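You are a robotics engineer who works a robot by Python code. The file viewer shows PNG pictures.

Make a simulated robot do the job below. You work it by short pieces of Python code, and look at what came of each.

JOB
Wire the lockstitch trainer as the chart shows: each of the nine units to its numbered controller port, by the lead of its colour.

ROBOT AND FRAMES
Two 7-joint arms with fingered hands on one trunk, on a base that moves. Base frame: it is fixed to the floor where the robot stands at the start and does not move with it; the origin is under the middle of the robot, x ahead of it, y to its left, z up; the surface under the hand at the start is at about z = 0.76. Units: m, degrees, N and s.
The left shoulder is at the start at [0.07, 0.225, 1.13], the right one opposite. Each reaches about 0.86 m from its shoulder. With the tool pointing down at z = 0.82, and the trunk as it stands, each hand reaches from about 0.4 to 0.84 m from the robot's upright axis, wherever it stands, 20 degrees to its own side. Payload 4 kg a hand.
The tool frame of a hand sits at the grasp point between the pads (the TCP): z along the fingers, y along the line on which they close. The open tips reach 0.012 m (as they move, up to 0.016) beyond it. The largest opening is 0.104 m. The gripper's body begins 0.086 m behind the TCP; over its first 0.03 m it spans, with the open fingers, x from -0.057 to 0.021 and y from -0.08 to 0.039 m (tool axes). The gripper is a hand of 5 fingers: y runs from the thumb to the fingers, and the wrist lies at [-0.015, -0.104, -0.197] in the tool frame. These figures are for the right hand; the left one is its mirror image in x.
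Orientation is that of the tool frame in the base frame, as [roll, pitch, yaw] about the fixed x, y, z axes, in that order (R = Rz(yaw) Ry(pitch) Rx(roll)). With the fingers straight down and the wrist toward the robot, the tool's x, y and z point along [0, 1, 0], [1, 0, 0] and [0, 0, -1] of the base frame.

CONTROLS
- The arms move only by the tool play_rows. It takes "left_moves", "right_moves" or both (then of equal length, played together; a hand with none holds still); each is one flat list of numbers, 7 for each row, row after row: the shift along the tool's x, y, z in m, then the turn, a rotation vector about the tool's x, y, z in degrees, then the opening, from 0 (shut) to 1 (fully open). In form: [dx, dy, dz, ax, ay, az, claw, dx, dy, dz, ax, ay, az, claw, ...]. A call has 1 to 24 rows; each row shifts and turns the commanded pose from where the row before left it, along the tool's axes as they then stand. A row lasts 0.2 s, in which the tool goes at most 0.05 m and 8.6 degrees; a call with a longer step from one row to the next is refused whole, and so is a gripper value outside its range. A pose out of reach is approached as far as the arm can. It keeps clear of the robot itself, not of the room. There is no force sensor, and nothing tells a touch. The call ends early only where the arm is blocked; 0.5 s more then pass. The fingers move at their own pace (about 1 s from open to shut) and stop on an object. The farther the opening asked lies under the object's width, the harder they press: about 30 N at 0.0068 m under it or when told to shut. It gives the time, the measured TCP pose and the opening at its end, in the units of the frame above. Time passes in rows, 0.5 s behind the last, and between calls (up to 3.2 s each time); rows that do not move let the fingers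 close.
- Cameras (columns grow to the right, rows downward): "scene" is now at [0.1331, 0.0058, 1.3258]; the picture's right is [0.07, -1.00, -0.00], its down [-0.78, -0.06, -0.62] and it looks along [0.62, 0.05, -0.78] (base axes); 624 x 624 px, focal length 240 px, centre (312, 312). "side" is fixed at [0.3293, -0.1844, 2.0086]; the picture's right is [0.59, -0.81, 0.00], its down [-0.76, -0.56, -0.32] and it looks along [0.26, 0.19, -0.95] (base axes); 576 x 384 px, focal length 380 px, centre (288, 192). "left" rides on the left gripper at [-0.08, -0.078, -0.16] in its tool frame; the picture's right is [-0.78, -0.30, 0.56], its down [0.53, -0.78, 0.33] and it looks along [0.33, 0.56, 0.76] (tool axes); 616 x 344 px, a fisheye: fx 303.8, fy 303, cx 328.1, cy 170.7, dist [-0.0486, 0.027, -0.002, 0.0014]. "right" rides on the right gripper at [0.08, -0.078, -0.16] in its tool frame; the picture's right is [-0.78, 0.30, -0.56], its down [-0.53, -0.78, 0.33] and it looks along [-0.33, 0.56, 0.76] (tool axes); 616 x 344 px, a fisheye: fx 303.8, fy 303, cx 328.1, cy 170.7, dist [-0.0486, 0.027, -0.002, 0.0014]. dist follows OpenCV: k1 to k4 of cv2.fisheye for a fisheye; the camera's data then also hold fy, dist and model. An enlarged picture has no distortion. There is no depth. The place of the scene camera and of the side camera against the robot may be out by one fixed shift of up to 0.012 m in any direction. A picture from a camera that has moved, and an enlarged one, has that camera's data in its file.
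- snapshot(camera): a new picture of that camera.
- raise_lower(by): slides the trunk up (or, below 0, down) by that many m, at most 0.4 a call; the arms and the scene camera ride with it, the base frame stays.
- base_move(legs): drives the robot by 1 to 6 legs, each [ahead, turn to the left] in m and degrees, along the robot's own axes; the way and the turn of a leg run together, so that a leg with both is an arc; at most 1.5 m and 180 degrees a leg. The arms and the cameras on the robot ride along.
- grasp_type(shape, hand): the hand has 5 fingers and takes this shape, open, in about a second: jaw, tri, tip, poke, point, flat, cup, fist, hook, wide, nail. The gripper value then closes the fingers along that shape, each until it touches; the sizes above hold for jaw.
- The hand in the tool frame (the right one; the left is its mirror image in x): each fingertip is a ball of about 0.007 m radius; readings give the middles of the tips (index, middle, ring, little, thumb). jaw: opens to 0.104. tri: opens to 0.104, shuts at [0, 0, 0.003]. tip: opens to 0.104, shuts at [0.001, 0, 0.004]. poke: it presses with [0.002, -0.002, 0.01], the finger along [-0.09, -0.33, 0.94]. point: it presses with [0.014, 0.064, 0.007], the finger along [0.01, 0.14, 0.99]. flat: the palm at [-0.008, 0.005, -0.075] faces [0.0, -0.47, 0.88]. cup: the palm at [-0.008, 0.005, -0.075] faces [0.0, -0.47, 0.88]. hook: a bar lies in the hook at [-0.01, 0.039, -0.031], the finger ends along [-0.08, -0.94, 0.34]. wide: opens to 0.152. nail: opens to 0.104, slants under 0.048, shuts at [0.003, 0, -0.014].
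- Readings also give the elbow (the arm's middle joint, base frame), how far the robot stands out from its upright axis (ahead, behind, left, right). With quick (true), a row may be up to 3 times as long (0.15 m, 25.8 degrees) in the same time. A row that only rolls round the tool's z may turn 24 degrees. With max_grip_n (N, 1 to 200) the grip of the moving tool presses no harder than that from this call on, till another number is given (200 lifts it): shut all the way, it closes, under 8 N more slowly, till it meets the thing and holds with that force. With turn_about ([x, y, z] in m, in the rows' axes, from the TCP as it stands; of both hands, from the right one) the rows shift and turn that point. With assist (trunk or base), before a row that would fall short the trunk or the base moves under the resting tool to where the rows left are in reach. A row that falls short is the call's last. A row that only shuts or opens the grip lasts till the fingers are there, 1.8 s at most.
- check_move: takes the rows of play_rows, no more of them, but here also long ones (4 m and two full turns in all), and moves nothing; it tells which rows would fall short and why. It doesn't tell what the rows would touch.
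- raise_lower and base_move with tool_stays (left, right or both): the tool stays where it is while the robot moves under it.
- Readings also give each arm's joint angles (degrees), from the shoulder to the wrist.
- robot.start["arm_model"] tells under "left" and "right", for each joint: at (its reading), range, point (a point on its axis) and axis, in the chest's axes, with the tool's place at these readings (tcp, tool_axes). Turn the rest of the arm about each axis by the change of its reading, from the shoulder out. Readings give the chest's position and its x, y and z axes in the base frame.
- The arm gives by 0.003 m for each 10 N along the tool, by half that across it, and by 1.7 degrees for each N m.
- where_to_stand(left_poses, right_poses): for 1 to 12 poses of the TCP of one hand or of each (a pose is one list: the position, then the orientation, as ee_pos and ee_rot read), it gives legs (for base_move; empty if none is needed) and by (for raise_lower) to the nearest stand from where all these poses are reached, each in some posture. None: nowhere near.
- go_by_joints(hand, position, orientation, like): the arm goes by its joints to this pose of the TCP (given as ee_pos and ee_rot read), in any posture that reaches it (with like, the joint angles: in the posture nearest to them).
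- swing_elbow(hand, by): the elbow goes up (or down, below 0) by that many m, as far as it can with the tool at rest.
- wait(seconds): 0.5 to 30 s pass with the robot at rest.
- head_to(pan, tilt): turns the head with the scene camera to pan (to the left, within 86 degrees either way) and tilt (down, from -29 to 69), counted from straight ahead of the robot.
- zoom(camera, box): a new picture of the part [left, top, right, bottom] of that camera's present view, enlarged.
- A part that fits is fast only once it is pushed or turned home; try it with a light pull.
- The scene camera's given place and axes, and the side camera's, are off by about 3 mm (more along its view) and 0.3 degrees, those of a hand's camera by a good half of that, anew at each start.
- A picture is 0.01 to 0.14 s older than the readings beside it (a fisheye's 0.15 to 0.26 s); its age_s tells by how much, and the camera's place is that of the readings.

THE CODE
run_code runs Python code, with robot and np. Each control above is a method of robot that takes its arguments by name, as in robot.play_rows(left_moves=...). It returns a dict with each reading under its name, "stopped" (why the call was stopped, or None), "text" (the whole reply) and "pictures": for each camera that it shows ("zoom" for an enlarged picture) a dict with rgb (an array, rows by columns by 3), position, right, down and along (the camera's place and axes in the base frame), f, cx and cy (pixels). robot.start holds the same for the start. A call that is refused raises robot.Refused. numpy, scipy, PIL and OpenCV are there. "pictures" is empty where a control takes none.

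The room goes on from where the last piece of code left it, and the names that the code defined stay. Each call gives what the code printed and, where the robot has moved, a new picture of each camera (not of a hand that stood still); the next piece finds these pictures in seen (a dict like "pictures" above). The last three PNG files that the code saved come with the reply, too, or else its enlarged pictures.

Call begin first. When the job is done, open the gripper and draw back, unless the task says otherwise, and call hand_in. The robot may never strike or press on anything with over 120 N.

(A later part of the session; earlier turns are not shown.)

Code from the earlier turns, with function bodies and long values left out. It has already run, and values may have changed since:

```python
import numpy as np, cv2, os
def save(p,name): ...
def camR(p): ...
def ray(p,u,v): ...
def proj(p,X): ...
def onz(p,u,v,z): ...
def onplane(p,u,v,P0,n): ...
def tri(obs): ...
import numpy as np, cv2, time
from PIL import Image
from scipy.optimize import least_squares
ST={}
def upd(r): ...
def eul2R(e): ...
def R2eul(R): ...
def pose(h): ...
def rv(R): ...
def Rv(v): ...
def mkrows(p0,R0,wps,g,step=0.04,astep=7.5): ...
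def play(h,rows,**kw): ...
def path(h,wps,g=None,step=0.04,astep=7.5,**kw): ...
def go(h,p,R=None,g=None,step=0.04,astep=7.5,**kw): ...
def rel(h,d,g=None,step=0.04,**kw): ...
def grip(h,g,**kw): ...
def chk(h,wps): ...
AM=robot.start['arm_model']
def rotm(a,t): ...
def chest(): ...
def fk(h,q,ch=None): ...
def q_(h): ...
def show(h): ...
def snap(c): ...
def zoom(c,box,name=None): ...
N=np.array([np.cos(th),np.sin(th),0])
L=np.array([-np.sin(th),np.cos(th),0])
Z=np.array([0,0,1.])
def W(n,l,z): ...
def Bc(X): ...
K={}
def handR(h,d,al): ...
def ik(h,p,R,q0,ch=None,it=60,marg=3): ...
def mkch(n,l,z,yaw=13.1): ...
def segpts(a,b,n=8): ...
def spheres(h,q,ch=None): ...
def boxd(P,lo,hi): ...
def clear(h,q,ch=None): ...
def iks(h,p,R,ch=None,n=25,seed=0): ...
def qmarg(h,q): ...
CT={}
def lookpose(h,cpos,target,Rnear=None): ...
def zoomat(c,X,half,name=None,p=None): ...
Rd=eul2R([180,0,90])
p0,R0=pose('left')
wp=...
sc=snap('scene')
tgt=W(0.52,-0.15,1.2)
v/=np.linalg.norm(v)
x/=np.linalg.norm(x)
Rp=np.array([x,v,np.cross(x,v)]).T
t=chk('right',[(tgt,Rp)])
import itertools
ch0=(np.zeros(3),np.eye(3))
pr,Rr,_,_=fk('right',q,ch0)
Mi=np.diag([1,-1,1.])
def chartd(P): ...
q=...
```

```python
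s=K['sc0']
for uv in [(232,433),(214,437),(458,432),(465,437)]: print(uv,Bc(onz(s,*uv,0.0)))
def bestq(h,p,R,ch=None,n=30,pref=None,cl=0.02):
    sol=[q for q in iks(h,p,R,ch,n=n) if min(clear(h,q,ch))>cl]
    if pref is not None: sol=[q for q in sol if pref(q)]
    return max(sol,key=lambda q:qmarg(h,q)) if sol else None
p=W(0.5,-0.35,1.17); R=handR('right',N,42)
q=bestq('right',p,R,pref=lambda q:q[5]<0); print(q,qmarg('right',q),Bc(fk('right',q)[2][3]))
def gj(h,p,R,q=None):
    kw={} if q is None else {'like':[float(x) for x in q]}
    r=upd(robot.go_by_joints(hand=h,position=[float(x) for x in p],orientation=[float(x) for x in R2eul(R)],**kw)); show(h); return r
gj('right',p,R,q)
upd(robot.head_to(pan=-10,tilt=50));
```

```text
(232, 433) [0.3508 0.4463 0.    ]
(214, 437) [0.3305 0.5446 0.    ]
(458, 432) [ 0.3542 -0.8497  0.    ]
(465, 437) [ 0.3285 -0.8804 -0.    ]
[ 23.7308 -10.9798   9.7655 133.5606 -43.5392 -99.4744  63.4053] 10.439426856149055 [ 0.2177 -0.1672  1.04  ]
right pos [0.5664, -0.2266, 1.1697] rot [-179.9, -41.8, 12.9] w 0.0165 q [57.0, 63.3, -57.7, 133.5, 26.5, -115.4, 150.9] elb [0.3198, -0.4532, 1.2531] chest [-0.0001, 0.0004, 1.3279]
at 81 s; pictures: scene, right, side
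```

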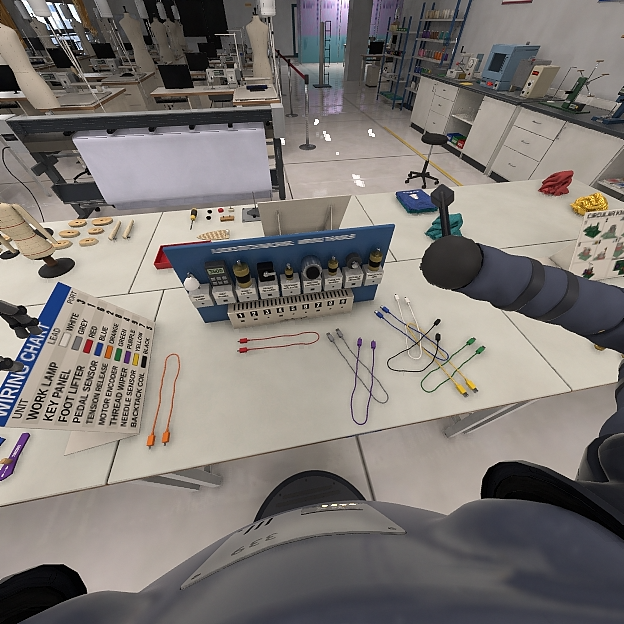

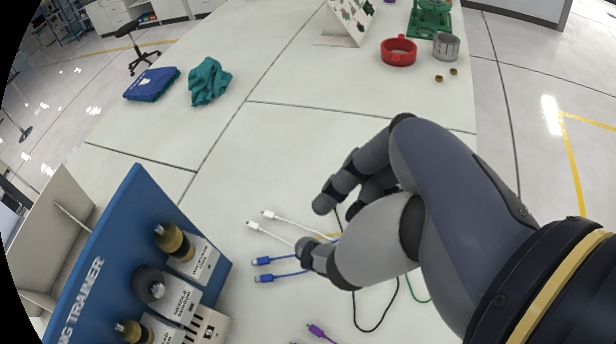

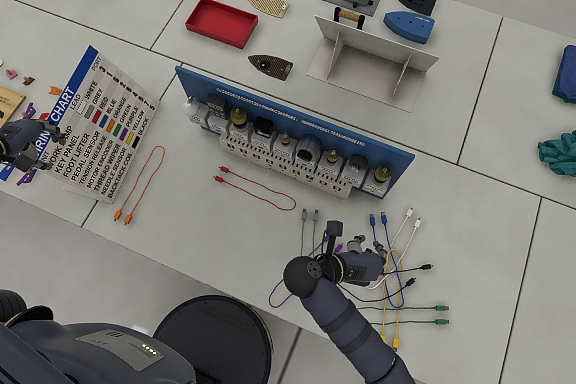

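```python
def family(h,p,R,ch,q0):
    q,ok=ik(h,p,R,q0,ch)
    if not ok: return []
    out=[q]; lo,hi=np.array(AM[h]['range'],float).T
    for sg in (1,-1):
        qq=q.copy(); prev=None
        for i in range(25):
            pp,RR,pts,ax=fk(h,qq,ch); J=np.vstack([np.cross(ax,pp-pts).T,ax.T]); nv=np.linalg.svd(J)[2][-1]
            if prev is None: nv=nv*sg*np.sign(nv[2]+1e-9)
            elif nv@prev<0: nv=-nv
            prev=nv; q2=qq+nv*14
            if (q2<lo+3).any() or (q2>hi-3).any(): break
            qq,ok=ik(h,p,R,q2,ch,it=8)
            if not ok: break
            out.append(qq)
    return out
def elbow_out(h,q):
    e=fk(h,q,(np.zeros(3),np.eye(3)))[2][3]; return -e[1] if h=='right' else e[1]
QS=np.array([30,20,-20,85,-25,-85,115.])
def score(h,p,R,ch,seeds=(QS,)):
    F=[]
    for s in seeds: F+=family(h,p,R,ch,s)
    F=[q for q in F if elbow_out(h,q)>0.25 and min(clear(h,q,ch))>0.015]
    if not F: return -1,None
    q=max(F,key=lambda q:qmarg(h,q)); return qmarg(h,q),q
T=[(-0.24,0.815),(-0.05,0.815),(0.14,0.815),(-0.35,0.94),(-0.05,0.94),(0.25,0.94)]
t0=time.time()
for z0 in [1.2,1.32]:
 for n0 in [0.06,0.14]:
  for l0,hd in [(0.0,0),(0.15,0),(0.3,0),(0.15,20),(0.3,20),(0.15,-20),(0.3,-20)]:
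    ch=mkch(n0,l0,z0,13.1+hd)
    print(z0,n0,l0,hd,[int(score('right',W(0.68,l,z),handR('right',N,40),ch)[0]) for l,z in T])
print(time.time()-t0)
```

```text
1.2 0.06 0.0 0 [26, -1, -1, 24, -1, -1]
1.2 0.06 0.15 0 [40, 21, -1, 36, 5, -1]
1.2 0.06 0.3 0 [53, 36, 16, 55, 24, -1]
1.2 0.06 0.15 20 [40, 27, 3, 37, 12, -1]
1.2 0.06 0.3 20 [53, 37, 20, 50, 25, -1]
1.2 0.06 0.15 -20 [36, -1, -1, 41, -1, -1]
1.2 0.06 0.3 -20 [45, 34, -1, 49, 25, -1]
1.2 0.14 0.0 0 [25, -1, -1, 18, -1, -1]
1.2 0.14 0.15 0 [36, 18, -1, 32, -1, -1]
1.2 0.14 0.3 0 [49, 33, 11, 52, 18, -1]
1.2 0.14 0.15 20 [27, 23, -1, 23, 4, -1]
1.2 0.14 0.3 20 [41, 25, 15, 46, 10, -1]
1.2 0.14 0.15 -20 [36, 9, -1, 34, -1, -1]
1.2 0.14 0.3 -20 [51, 33, -1, 54, 19, -1]
1.32 0.06 0.0 0 [29, -1, -1, 36, -1, -1]
1.32 0.06 0.15 0 [38, 20, -1, 49, 20, -1]
1.32 0.06 0.3 0 [48, 37, 13, 58, 36, -1]
1.32 0.06 0.15 20 [43, 32, 5, 49, 26, -1]
1.32 0.06 0.3 20 [51, 39, 30, 59, 36, 6]
1.32 0.06 0.15 -20 [14, -1, -1, 43, -1, -1]
1.32 0.06 0.3 -20 [-1, -1, -1, 27, 35, -1]
1.32 0.14 0.0 0 [32, -1, -1, 32, -1, -1]
1.32 0.14 0.15 0 [40, 29, -1, 44, 17, -1]
1.32 0.14 0.3 0 [51, 37, 23, 63, 32, -1]
1.32 0.14 0.15 20 [41, 30, 8, 36, 23, -1]
1.32 0.14 0.3 20 [46, 39, 29, 49, 24, -1]
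1.32 0.14 0.15 -20 [35, -1, -1, 47, 9, -1]
1.32 0.14 0.3 -20 [44, 32, -1, 59, 32, -1]
6.486396312713623
at 81 s; pictures: none, as the robot has not moved
```

```python
def sp(h,wps,g=None,step=0.04,astep=7.5,**kw):
    t=chk(h,wps)
    if not t.startswith('every'): raise RuntimeError(t.split('\n')[0])
    return path(h,wps,g,step,astep,**kw)
def downR(h,yaw,al=0): return handR(h,Rv([0,0,yaw])@N,al)
sp('right',[(W(0.55,-0.45,1.1),downR('right',45,10)),(W(0.55,-0.52,0.93),downR('right',60,0))]); show('right')
K['pile']=zoom('right',[90,40,390,340],'a.png')
```

```text
right pos [0.6556, -0.3814, 0.9299] rot [179.6, -0.1, 72.8] w 0.0165 q [47.3, 69.6, -70.1, 83.6, 41.7, -45.3, 64.4] elb [0.2861, -0.4761, 1.2441] chest [-0.0008, 0.0004, 1.3308]
at 84 s; pictures: scene, right, side, a.png
```

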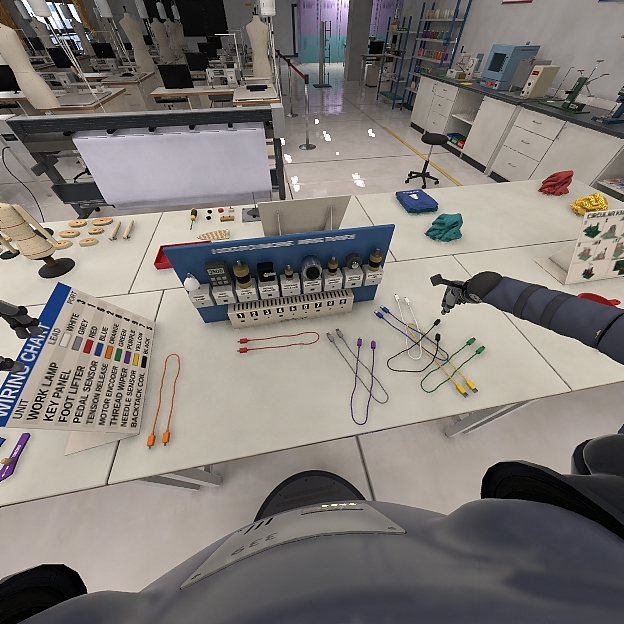

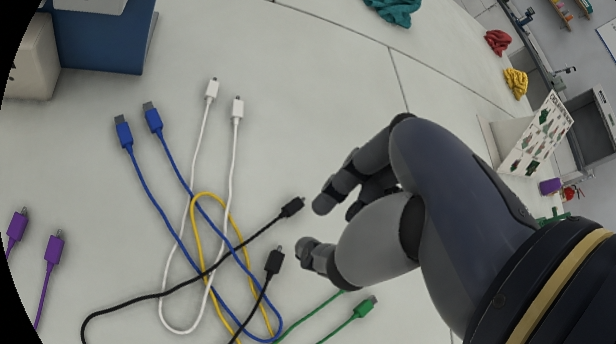

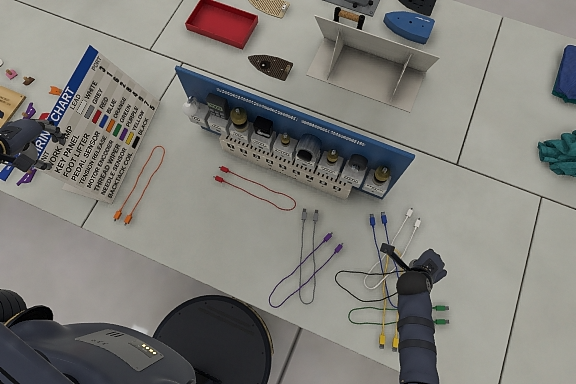

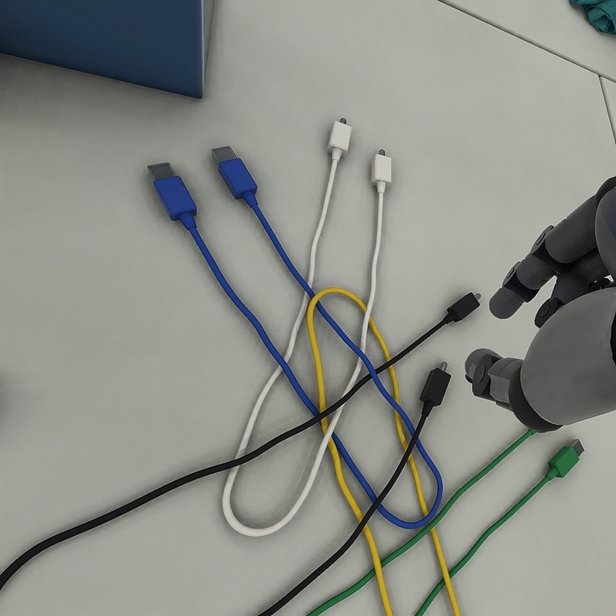

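```python
K['pile2']=zoom('right',[165,180,305,344],'a.png')
K['blue1']=zoom('right',[100,85,180,165],'b.png')
K['black1']=zoom('right',[245,190,325,280],'c.png')
for k in ['pile2','blue1','black1']: print(K[k]['f'],K[k]['cx'],K[k]['cy'],K[k]['rgb'].shape,K[k]['along'])
```

```text
854.3 641.7 -26.5 (616, 616, 3) [ 0.438  -0.483  -0.7582]
1324.5 1326.5 571.2 (616, 616, 3) [ 0.438  -0.483  -0.7582]
1881.0 596.9 -120.4 (616, 616, 3) [ 0.438  -0.483  -0.7582]
at 84 s; pictures: a.png, b.png, c.png
```

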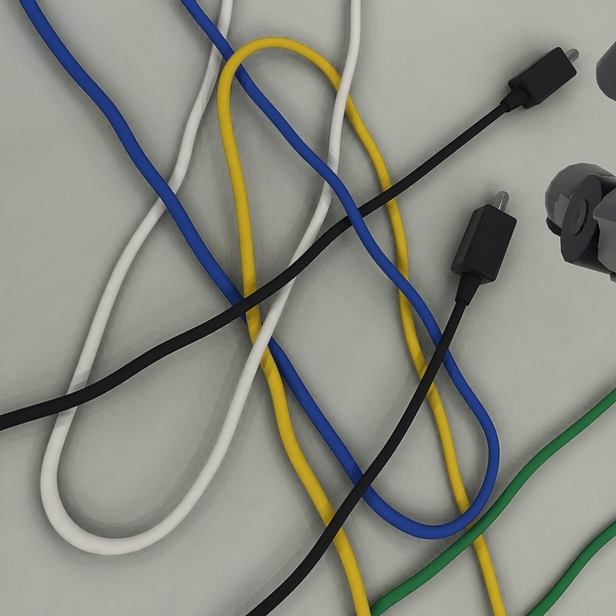

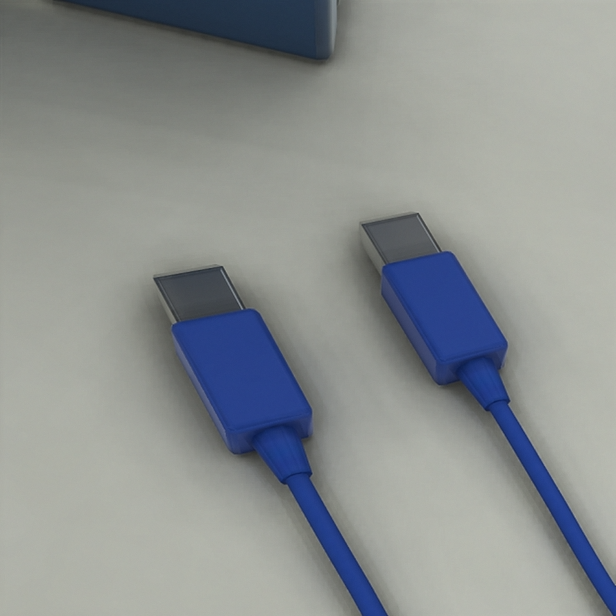

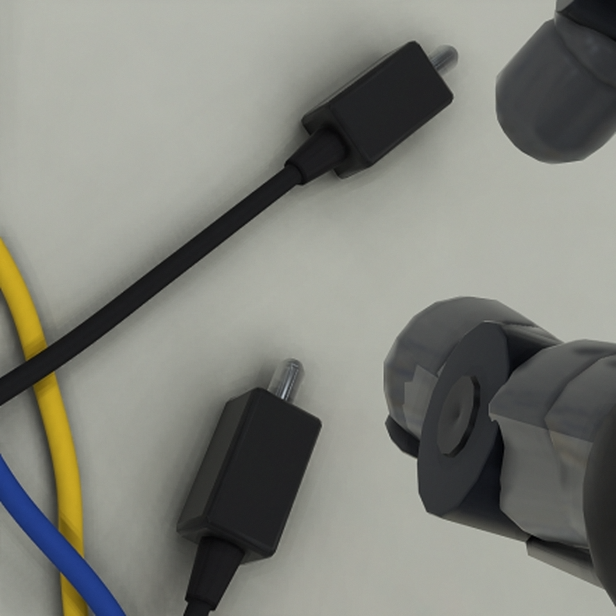

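```python
Rn=Rv([0,0,13.1])@Rd
def camlook(h,c,t,Rnear):
    return lookpose(h,W(*c),W(*t),Rnear)
Rnear=Rv(-35*L)@Rn
views=[((0.36,-0.25,1.03),(0.71,-0.22,0.88)),((0.36,-0.05,1.03),(0.71,-0.06,0.88))]
SV=[]
p,R=camlook('right',*views[0],Rnear); print(Bc(p),R2eul(R))
sp('right',[(W(0.5,-0.4,1.0),Rn),(p,R)]); show('right')
SV.append(snap('right'))
K['v0a']=zoomat('right',W(0.709,-0.2,0.815),70,'a.png')
K['v0b']=zoomat('right',W(0.709,-0.275,0.94),70,'b.png')
```

```text
[ 0.5257 -0.2494  0.9249] [147.3849  -9.7621 125.2225]
right pos [0.5647, -0.1256, 0.9244] rot [147.8, -9.7, 125.4] w 0.0165 q [6.1, 57.4, -39.4, 101.9, -28.2, -6.0, 90.0] elb [0.2139, -0.4599, 1.1456] chest [0.0005, 0.0015, 1.3316]
at 87 s; pictures: scene, right, side, a.png, b.png
```

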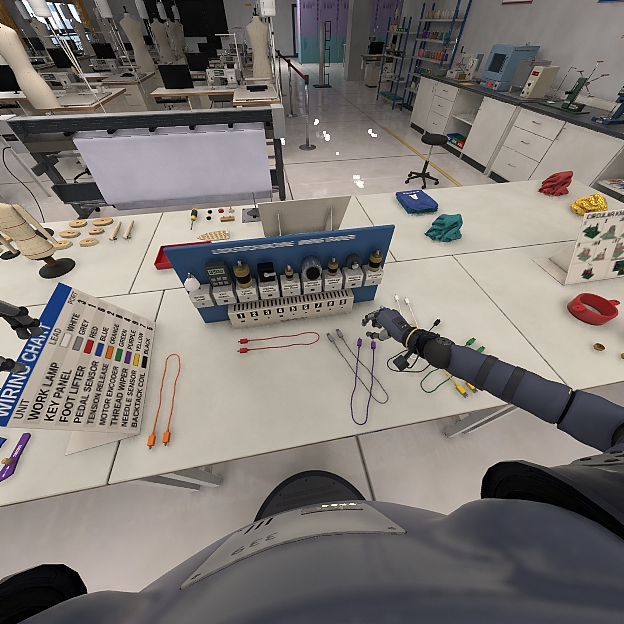

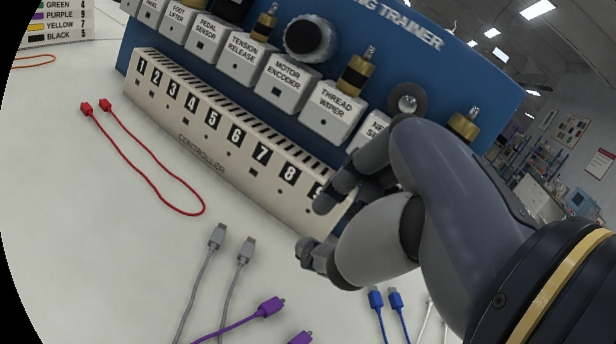

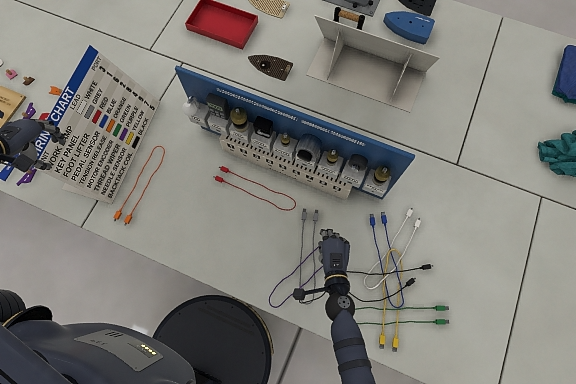

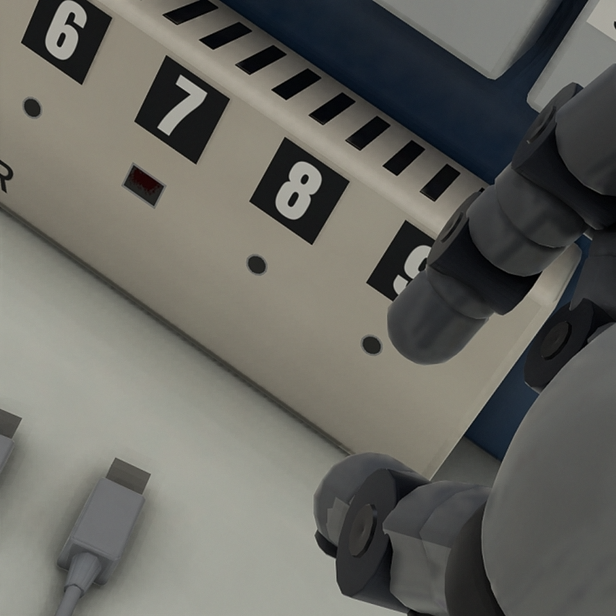

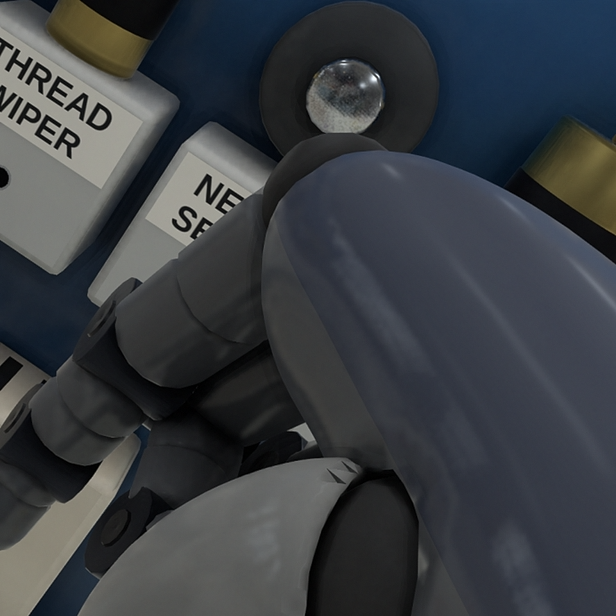

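```python
K['p7']=zoom('right',[240,152,290,202],'a.png')
K['u6']=zoom('right',[251,66,301,116],'b.png')
K['g1']=zoom('right',[200,215,270,285],'c.png')
print(K['p7']['f'])
```

```text
2297.9
at 87 s; pictures: a.png, b.png, c.png
```

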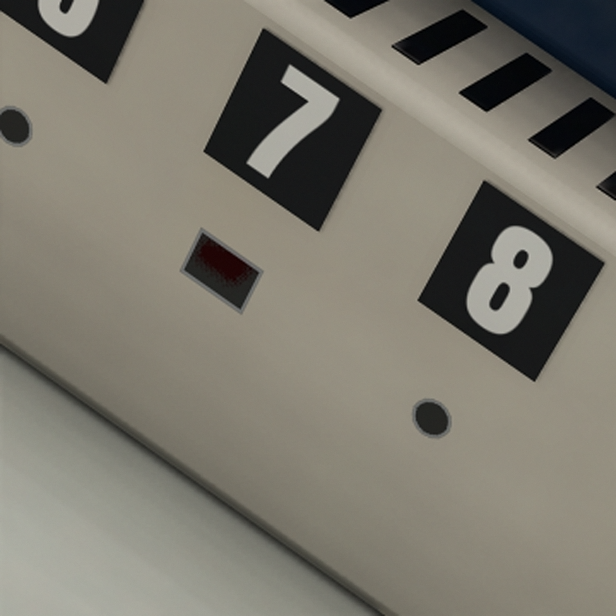

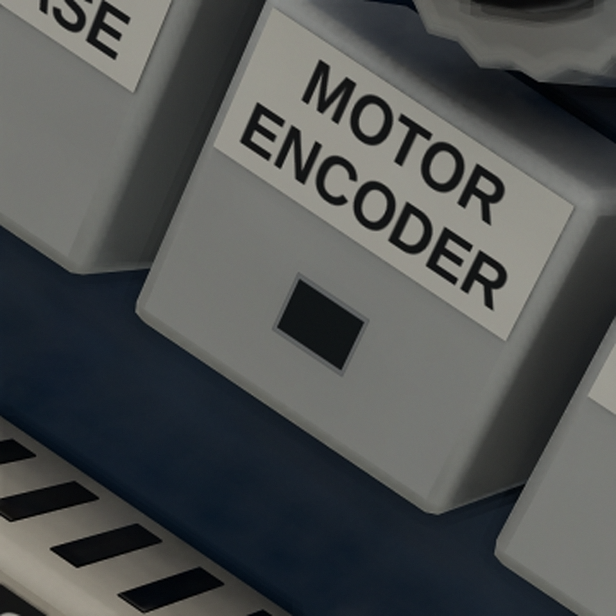

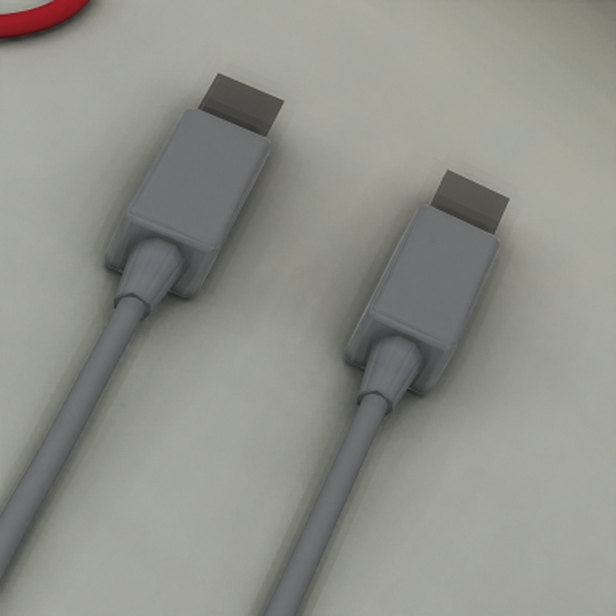

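```python
P0=W(0.709,0,0)
print(Bc(onplane(K['p7'],222,271,P0,N)),Bc(onplane(K['p7'],432,418,P0,N)),Bc(onplane(K['u6'],321,324,P0,N)))
print('p7 corners',[Bc(onplane(K['p7'],*uv,P0,N)) for uv in [(203,231),(261,272),(242,311),(183,269)]])
print('u6 corners',[Bc(onplane(K['u6'],*uv,P0,N)) for uv in [(300,277),(365,321),(343,371),(277,327)]])
def rect(p,c,half,res=0.0001,e1=None,e2=None):
    e1=-L if e1 is None else e1; e2=-Z if e2 is None else e2
    hx,hy=(half,half) if np.isscalar(half) else half
    a=np.arange(-hx,hx+1e-9,res); b=np.arange(-hy,hy+1e-9,res); A,Bb=np.meshgrid(a,b)
    X=c+A[...,None]*e1+Bb[...,None]*e2; uv=proj(p,X).astype(np.float32)
    return cv2.remap(p['rgb'],uv[...,0],uv[...,1],cv2.INTER_LINEAR),X
save(rect(SV[0],W(0.709,-0.05,0.88),(0.36,0.13),0.0006)[0],'a.png')
```

```text
[ 0.709  -0.1286  0.81  ] [ 0.709  -0.1758  0.8098] [ 0.709  -0.1068  0.9276]
p7 corners [array([ 0.709 , -0.122 ,  0.8146]), array([ 0.709 , -0.1352,  0.8145]), array([ 0.709 , -0.1353,  0.8054]), array([ 0.709 , -0.1218,  0.8056])]
u6 corners [array([ 0.709 , -0.1002,  0.9322]), array([ 0.709 , -0.1133,  0.932 ]), array([ 0.709 , -0.1136,  0.923 ]), array([ 0.709 , -0.1002,  0.923 ])]
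at 87 s; pictures: a.png
```

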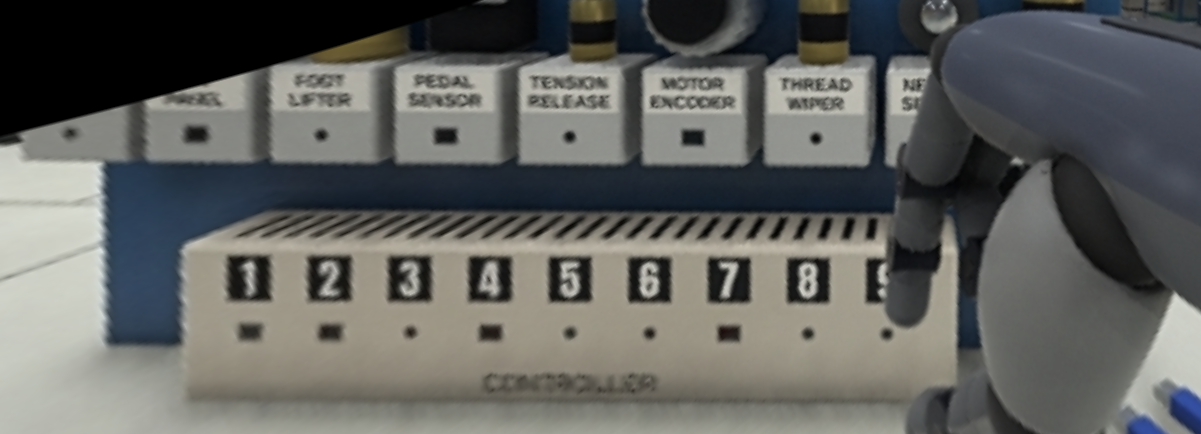

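```python
SOCK={}
for i in range(1,10):
    SOCK[f'p{i}']=W(0.709,-0.0325-0.048*(i-5),0.810); SOCK[f'u{i}']=W(0.709,-0.0325-0.0748*(i-5),0.9276)
FLAT={'p1','p2','p4','p7','u2','u4','u6','u8'}
def findsock(z,name,c=None,half=0.016,dbg=False):
    c=SOCK[name] if c is None else c
    res=0.0001; im,X=rect(z,c,half,res); g=cv2.GaussianBlur(im.astype(np.float32).mean(2),(0,0),1.5)
    bg=np.median(g); m=(g<0.62*bg).astype(np.uint8)
    n,lab,st,cen=cv2.connectedComponentsWithStats(m); best=None
    A0=(0.0130*0.0088 if name in FLAT else np.pi*0.0029**2)/res**2
    for k in range(1,n):
        x,y,w,h,a=st[k]
        if x==0 or y==0 or x+w>=m.shape[1] or y+h>=m.shape[0]: continue
        asp=w/h/(1.48 if name in FLAT else 1)
        fill=a/(w*h)/(1 if name in FLAT else 0.785)
        if 0.7<a/A0<1.35 and 0.8<asp<1.25 and fill>0.85:
            d=np.hypot(*(cen[k]-half/res))
            if best is None or d<best[0]: best=(d,cen[k],a/A0)
    if best is None: return None
    Xc=c+(best[1][0]*res-half)*(-L)+(best[1][1]*res-half)*(-Z)
    return proj(z,Xc)
def handmask(h,u,v):
    if h=='left': u=656-u
    return (u>285 and v>228) or (u>300 and v>190) or (u>335 and v>140) or (u>375 and v>100)
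OBS=[]
def gather(c,names=None,maxoff=190):
    p=snap(c); got=[]; vid=len(set(o['vid'] for o in OBS))
    for nme in (names or SOCK):
        u,v=proj(p,SOCK[nme]); H,Wd=p['rgb'].shape[:2]
        if not(25<u<Wd-25 and 25<v<H-25): continue
        if c in('left','right') and (handmask(c,u,v) or np.hypot(u-328,v-171)>maxoff): continue
        z=zoomat(c,SOCK[nme],40 if c in('left','right') else 50,p=p); uv=findsock(z,nme)
        if uv is None: continue
        zz={k:v for k,v in z.items() if k!='rgb'}
        OBS.append(dict(cam=c,vid=vid,name=nme,z=zz,uv=uv,tool=pose(c) if c in('left','right') else None)); got.append(nme)
    return got
print(gather('right'))
for c,t,ro in [((0.38,-0.35,1.0),(0.71,-0.38,0.9),0),((0.38,-0.12,1.0),(0.71,-0.1,0.9),0),((0.40,0.0,1.05),(0.71,0.02,0.9),0),((0.42,-0.2,1.15),(0.71,-0.25,0.9),0)]:
    p,R=camlook('right',c,t,Rnear)
    try: sp('right',[(p,R)])
    except RuntimeError as e: print(e); continue
    print(Bc(p),gather('right'))
save(seen['side'],'a.png') if False else None
for f in os.listdir('.'):
    if f.endswith('_zoom.png'): os.remove(f)
```

```text
['p4', 'u4', 'p5', 'u5', 'p6', 'u6', 'p7', 'u7', 'p8']
[ 0.5539 -0.3819  0.9148] ['u7', 'u9']
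[ 0.5563 -0.1239  0.914 ] ['p1', 'p2', 'p3', 'u3', 'p4', 'u4', 'p5', 'u5', 'p6']
[ 0.5606 -0.0032  0.9373] ['p3', 'u3']
[ 0.5427 -0.237   1.0014] ['p5', 'u5', 'p6', 'u6', 'u7', 'p9']
at 93 s; pictures: scene, right, side, 169_zoom.png, 170_zoom.png, 171_zoom.png
```

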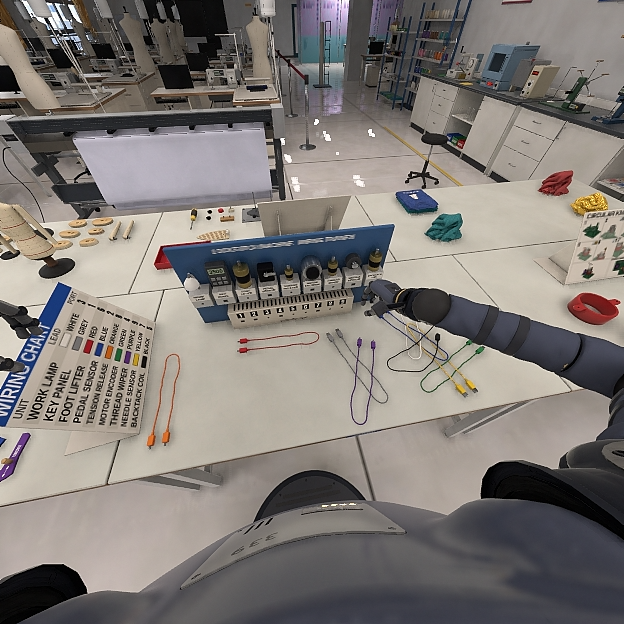

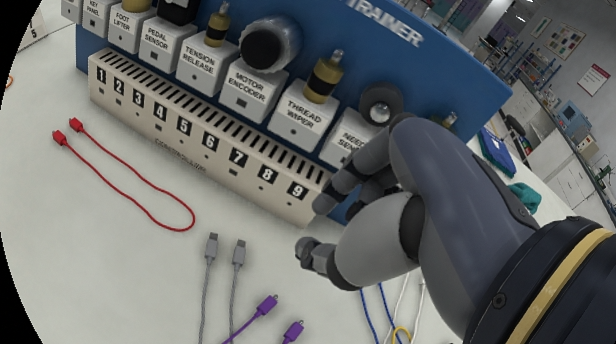

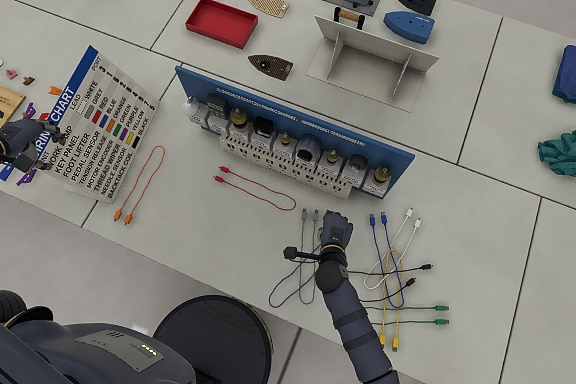

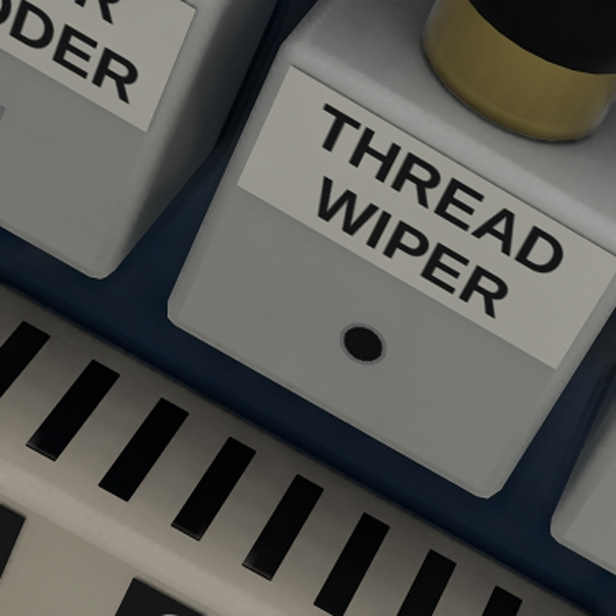

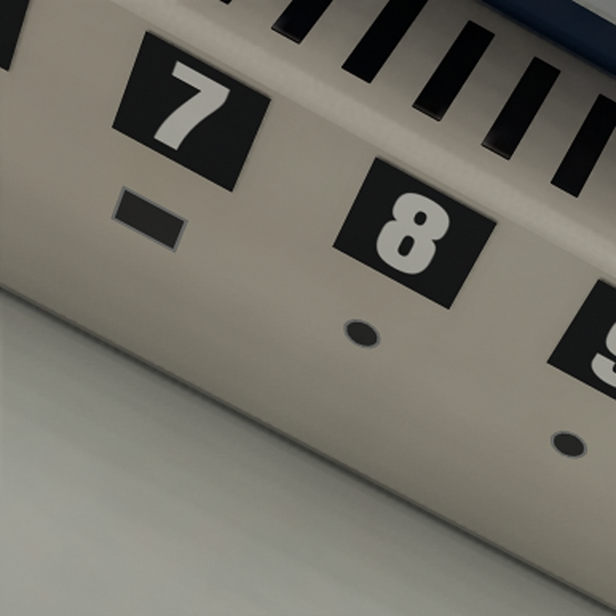

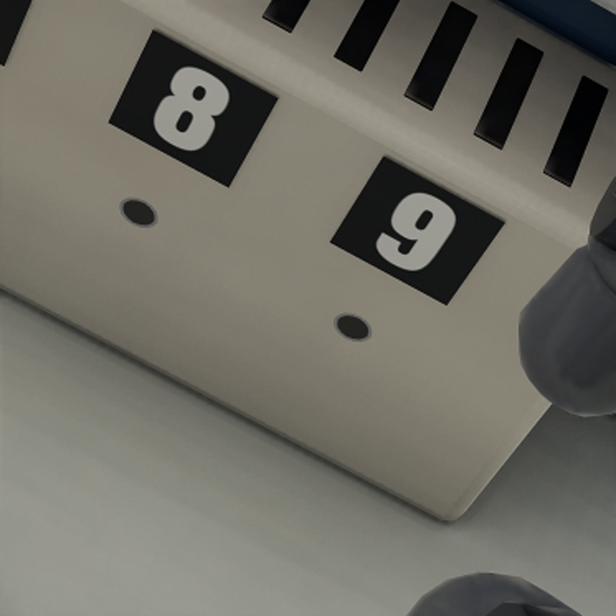

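```python
def tiny(): Image.fromarray(np.zeros((8,8,3),np.uint8)).save('t.png')
for nme in SOCK:
    o=[(x['z'],*x['uv']) for x in OBS if x['name']==nme]
    if len(o)>1:
        X,e=tri(o); print(nme,len(o),Bc(X),np.round(e*1000,2))
for x in OBS[::6]:
    p,R=x['tool']; print(R.T@(x['z']['position']-p),rv((R.T@camR(x['z']))@CT['right'][1].T))
tiny()
```

```text
p3 2 [0.706  0.0539 0.8095] [0.39 0.39]
u3 2 [0.7055 0.1046 0.9277] [0.28 0.28]
p4 2 [0.6893 0.0004 0.8208] [1.59 1.59]
u4 2 [0.6883 0.0245 0.9328] [1.55 1.55]
p5 3 [ 0.7014 -0.042   0.8142] [3.96 2.04 4.3 ]
u5 3 [ 0.7037 -0.0409  0.9292] [4.34 1.46 4.17]
p6 3 [ 0.7016 -0.0884  0.8138] [3.95 1.98 4.37]
u6 2 [ 0.7013 -0.1143  0.9311] [4.17 4.17]
u7 3 [ 0.7157 -0.1863  0.9241] [7.13 4.34 3.45]
[ 0.0809 -0.0782 -0.1601] [-0.0063  0.202   0.1202]
[ 0.0809 -0.0782 -0.1601] [-0.0063  0.202   0.1202]
[ 0.0822 -0.0784 -0.1601] [-0.0852 -0.0725  0.0247]
[ 0.0822 -0.0784 -0.1601] [-0.0852 -0.0725  0.0247]
[ 0.082  -0.0786 -0.1599] [ 0.0639 -0.0366 -0.0943]
at 93 s; pictures: t.png
```

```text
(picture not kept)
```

```python
for vid in sorted(set(o['vid'] for o in OBS)):
    print(vid,np.mean([Bc(onplane(o['z'],*o['uv'],P0,N)-SOCK[o['name']]) for o in OBS if o['vid']==vid],0)*1000)
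OBS=[o for o in OBS if o['vid']==0]
def settle(t=0.6): return upd(robot.wait(seconds=t))
settle(); print(gather('right'))
for c,t,ro in [((0.38,-0.35,1.0),(0.71,-0.38,0.9),0),((0.38,-0.12,1.0),(0.71,-0.13,0.9),0),((0.40,0.0,1.05),(0.71,0.02,0.9),0),((0.42,-0.05,1.08),(0.71,-0.25,0.9),0),((0.42,-0.4,1.0),(0.71,-0.25,0.9),0)]:
    p,R=camlook('right',c,t,Rnear)
    try: sp('right',[(p,R)])
    except RuntimeError as e: print(e); continue
    settle(); print(Bc(p),gather('right'))
for vid in sorted(set(o['vid'] for o in OBS)):
    print(vid,np.mean([Bc(onplane(o['z'],*o['uv'],P0,N)-SOCK[o['name']]) for o in OBS if o['vid']==vid],0)*1000)
for nme in SOCK:
    o=[(x['z'],*x['uv']) for x in OBS if x['name']==nme]
    if len(o)>1:
        X,e=tri(o); print(nme,len(o),Bc(X),np.round(e*1000,2))
tiny()
```

```text
0 [-0.      0.0649  0.0326]
1 [  0.     -10.1558  -1.209 ]
2 [ 0.     -8.0205 -2.1078]
3 [ -0.     -10.3645  -1.6924]
4 [-0.     -9.2366 -1.2519]
['p5', 'u5', 'p6', 'u6', 'p7', 'u7', 'p8', 'p9']
[ 0.5539 -0.3819  0.9148] ['u7', 'p8', 'u8', 'p9', 'u9']
[ 0.5553 -0.1408  0.9144] ['p3', 'p4', 'p5', 'u5', 'p6', 'u6', 'p7']
[ 0.5606 -0.0032  0.9373] ['p1', 'p2', 'p3', 'u3', 'u4']
[ 0.5393 -0.1579  0.9677] ['p5', 'u5', 'p6', 'u6', 'p7', 'u7', 'p8', 'p9']
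[ 0.5801 -0.3286  0.9118] ['u3', 'p5', 'u5', 'p6', 'u6', 'u7', 'p8', 'p9']
0 [-0.      0.0649  0.0326]
1 [-0.     -8.0794  1.1839]
2 [-0.     -6.6086 -1.2933]
3 [-0.     -8.0824 -2.455 ]
4 [-0.     -9.2427 -1.6128]
5 [-0.     -5.667  -0.3362]
6 [-0.     -9.9288 -1.837 ]
p3 2 [0.7106 0.0552 0.8064] [0.09 0.09]
u3 2 [0.7102 0.1071 0.9265] [0.16 0.16]
p4 2 [ 0.6864 -0.0018  0.8224] [1.7 1.7]
u4 2 [0.6972 0.032  0.9317] [0.15 0.15]
p5 5 [ 0.7103 -0.0389  0.8078] [6.38 2.12 2.01 0.71 2.5 ]
u5 5 [ 0.7098 -0.039   0.9271] [5.98 2.41 2.06 0.58 1.76]
p6 5 [ 0.7105 -0.0866  0.8076] [6.39 2.06 2.09 0.69 2.54]
u6 5 [ 0.7106 -0.1124  0.9267] [5.92 2.29 2.04 0.51 1.88]
p7 4 [ 0.7054 -0.134   0.812 ] [4.33 3.65 2.9  0.74]
u7 5 [ 0.7128 -0.1858  0.9258] [6.04 2.22 1.44 1.4  1.45]
p8 5 [ 0.7128 -0.1817  0.8061] [6.97 2.11 1.72 1.63 2.22]
p9 4 [ 0.7131 -0.2317  0.8054] [0.44 0.74 0.22 0.97]
at 105 s; pictures: scene, right, side, t.png
```

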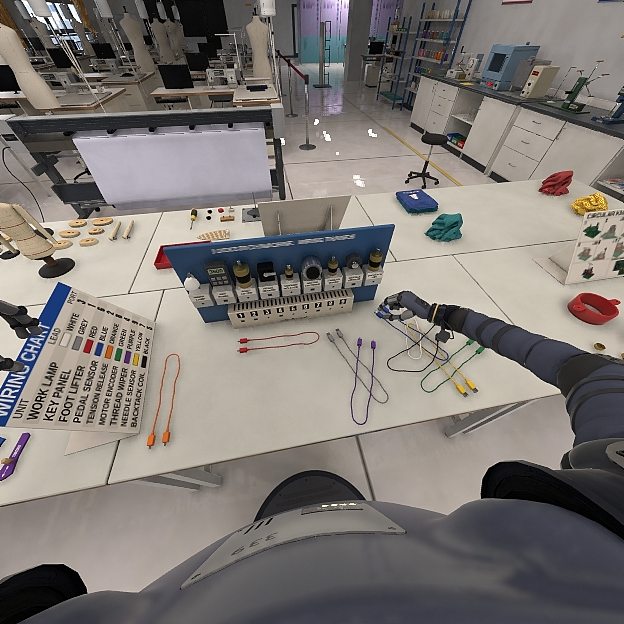

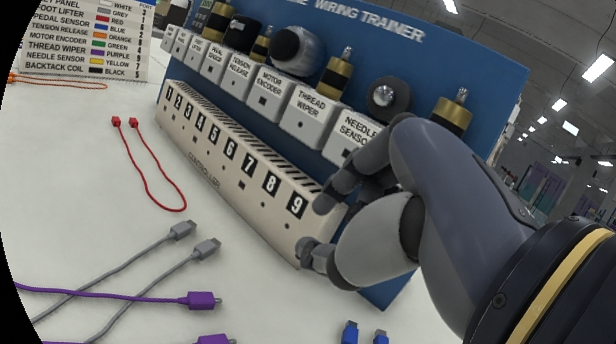

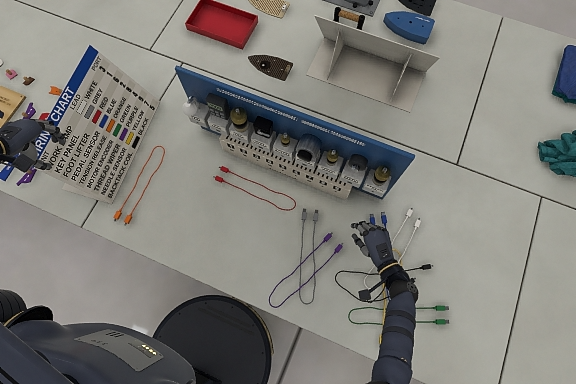

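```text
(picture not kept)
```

```python
OBS=[o for o in OBS if o['vid']!=0]
def model(x):
    n,l,zp,nu,lu,zu,sp_,su,yaw=x[:9]; Rr=Rv([0,0,yaw]); o=W(n,l,0); S={}
    for i in range(1,10):
        S[f'p{i}']=o+Rr@W(0,-sp_*(i-5),zp); S[f'u{i}']=o+Rr@W(nu,lu-su*(i-5),zu)
    return S
def adj(z,d,w):
    R=camR(z); R2=R@Rv(w); zz=dict(z); zz['position']=z['position']+R@d; zz['right'],zz['down'],zz['along']=R2.T; return zz
def bundle(OBS):
    vids=sorted(set(o['vid'] for o in OBS)); cams=sorted(set(o['cam'] for o in OBS))
    x0=np.r_[0.711,-0.04,0.807,0,0,0.926,0.048,0.075,0,np.zeros(6*len(cams)+6*len(vids))]
    def f(x):
        S=model(x); M=x[9:9+6*len(cams)].reshape(-1,6); V=x[9+6*len(cams):].reshape(-1,6); r=[]
        for o in OBS:
            m=M[cams.index(o['cam'])]+V[vids.index(o['vid'])]
            r+=list((proj(adj(o['z'],m[:3]/1000,m[3:]),S[o['name']])-o['uv'])/0.7)
        for c,m in zip(cams,M): r+=list(m/(np.array([1.8,1.8,2.5,.18,.18,.18]) if c in('left','right') else np.array([7,7,7,.3,.3,.3])))
        for v in V: r+=list(v/np.array([.8,.8,.8,.12,.12,.12]))
        return np.array(r)
    s=least_squares(f,x0,x_scale=np.r_[np.full(8,1e-3),0.1,np.ones(len(x0)-9)]); x=s.x
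    cov=np.linalg.inv(s.jac.T@s.jac)
    print('model',np.round(x[:9],5),'\nsd',np.round(np.sqrt(np.diag(cov))[:9],5)); print('pix rms',np.sqrt(np.mean(s.fun[:2*len(OBS)]**2))*0.7)
    M=x[9:9+6*len(cams)].reshape(-1,6); print(cams,M); print(np.round(x[9+6*len(cams):].reshape(-1,6),2))
    return x,dict(zip(cams,M))
xb,MOUNT=bundle(OBS)
tiny()
```

```text
model [ 0.7135 -0.0427  0.8056 -0.      0.      0.9254  0.0479  0.0738  0.0722] 
sd [0.0013 0.0013 0.0017 0.0003 0.0001 0.0016 0.0002 0.0002 0.1274]
pix rms 0.23184419043863078
['right'] [[ 2.349   0.8361  2.5148 -0.0277 -0.0507 -0.0603]]
[[-0.34  0.31  0.05  0.05  0.02 -0.07]
 [ 0.56  0.47 -1.23 -0.03 -0.04  0.01]
 [-0.06 -0.17 -0.2  -0.    0.03 -0.02]
 [ 0.19 -0.24  0.32 -0.02 -0.02 -0.  ]
 [-0.02 -0.07  0.26  0.01 -0.01  0.06]
 [ 0.13 -0.13  1.05 -0.02 -0.01 -0.01]]
at 105 s; pictures: t.png
```

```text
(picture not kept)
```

```python
SOCK=model(np.r_[0.713,-0.0425,0.806,0,0,0.9258,0.048,0.074,0.05])
sp('right',[(W(0.5,-0.35,1.0),Rv(-15*L)@Rn),(W(0.47,-0.3,1.22),Rv(-15*L)@Rn)]); show('right')
upd(robot.grasp_type(shape='tip',hand='left')); grip('left',0.3)
def basepose():
    x,y,hd=ST['robot x, y, heading']; b=Bc([x,y,0]); return b[0],b[1],hd-13.1
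def drive(n,l,hd,back=False):
    n0,l0,h0=basepose(); a=np.degrees(np.arctan2(l-l0,n-n0)); d=np.hypot(n-n0,l-l0)
    if back: a+=180; d=-d
    wr=lambda x:(x+180)%360-180
    r=upd(robot.base_move(legs=[[0,float(wr(a-h0))],[float(d),0],[0,float(wr(hd-a))]])); print('base',np.round(basepose(),3)); return r
print(ST['stands out'])
drive(0.08,0.23,5)
upd(robot.head_to(pan=-25,tilt=50)); show('left'); show('right')
```

```text
right pos [0.5268, -0.1849, 1.2214] rot [165.3, -0.2, 103.4] w 0.0165 q [55.7, 80.8, -40.5, 137.2, 56.1, -73.2, 55.7] elb [0.2504, -0.5048, 1.3073] chest [0.0017, -0.0012, 1.33]
[0.507, 0.27, 0.622, 0.621]
base [0.08  0.235 6.4  ]
left pos [0.2652, 0.7545, 1.1998] rot [179.7, 0.0, 123.0] w 0.0315 q [92.7, 99.0, -77.5, 134.4, 72.1, -76.7, 50.4] elb [-0.1274, 0.7804, 1.3357] chest [0.0209, 0.2442, 1.3311]
right pos [0.5646, 0.1216, 1.2211] rot [165.3, -0.2, 109.9] w 0.0165 q [56.9, 81.1, -42.1, 137.2, 56.0, -72.7, 56.0] elb [0.328, -0.2262, 1.31] chest [0.0209, 0.2442, 1.3311]
at 120 s; pictures: scene, right, left, side
```

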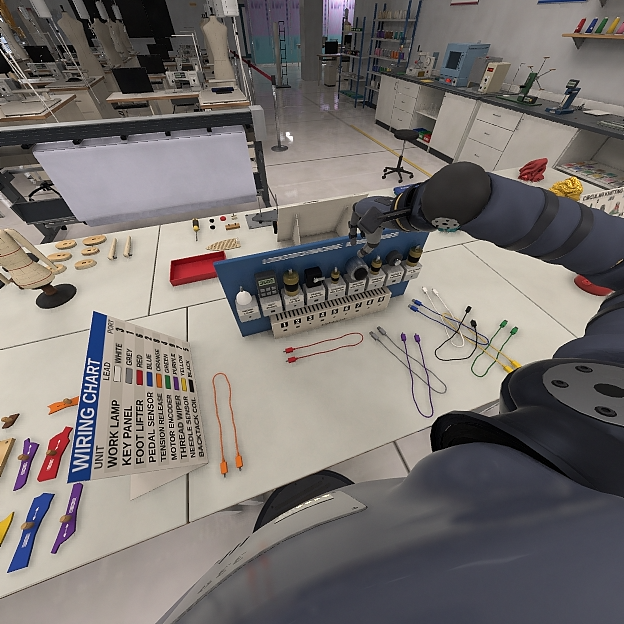

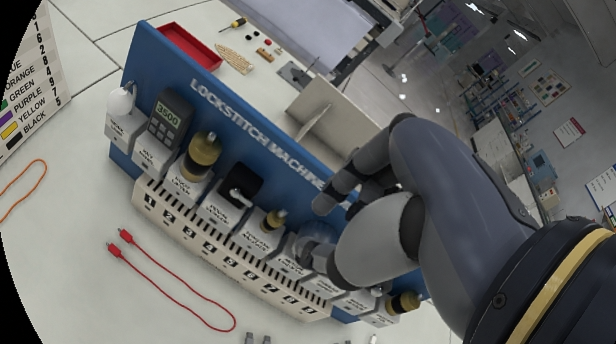

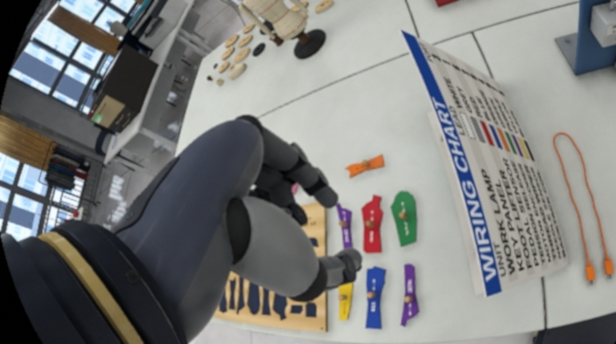

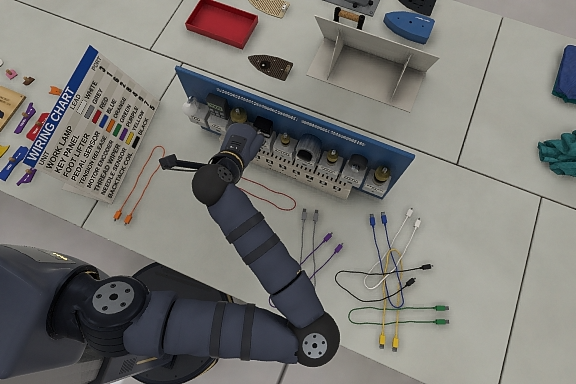

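```python
AL=40
for k in ['sc0']:
    print([Bc(onz(K[k],*uv,0.766)) for uv in [(385,327),(398,332),(355,318),(366,316)]])
Rq=downR('right',-15,AL)
sp('right',[(W(0.5,-0.2,1.1),downR('right',40,25)),(W(0.52,-0.27,0.95),Rq),(W(0.52,-0.27,0.85),Rq)]); settle(); show('right')
K['pa']=snap('right')
K['pa1']=zoomat('right',W(0.575,-0.29,0.766),50,'a.png')
K['pa2']=zoomat('scene',pose('right')[0]+[0,0,0.03],52,'b.png')
```

```text
[array([ 0.5909, -0.2815,  0.766 ]), array([ 0.5696, -0.3251,  0.766 ]), array([ 0.631, -0.175,  0.766]), array([ 0.64  , -0.2178,  0.766 ])]
right pos [0.5688, -0.1469, 0.8526] rot [179.7, -40.3, -1.5] w 0.0165 q [-16.1, 12.8, 20.5, 100.0, -29.5, -60.9, 121.0] elb [0.1211, -0.0442, 1.0209] chest [0.0209, 0.2442, 1.3311]
at 127 s; pictures: scene, right, side, a.png, b.png
```

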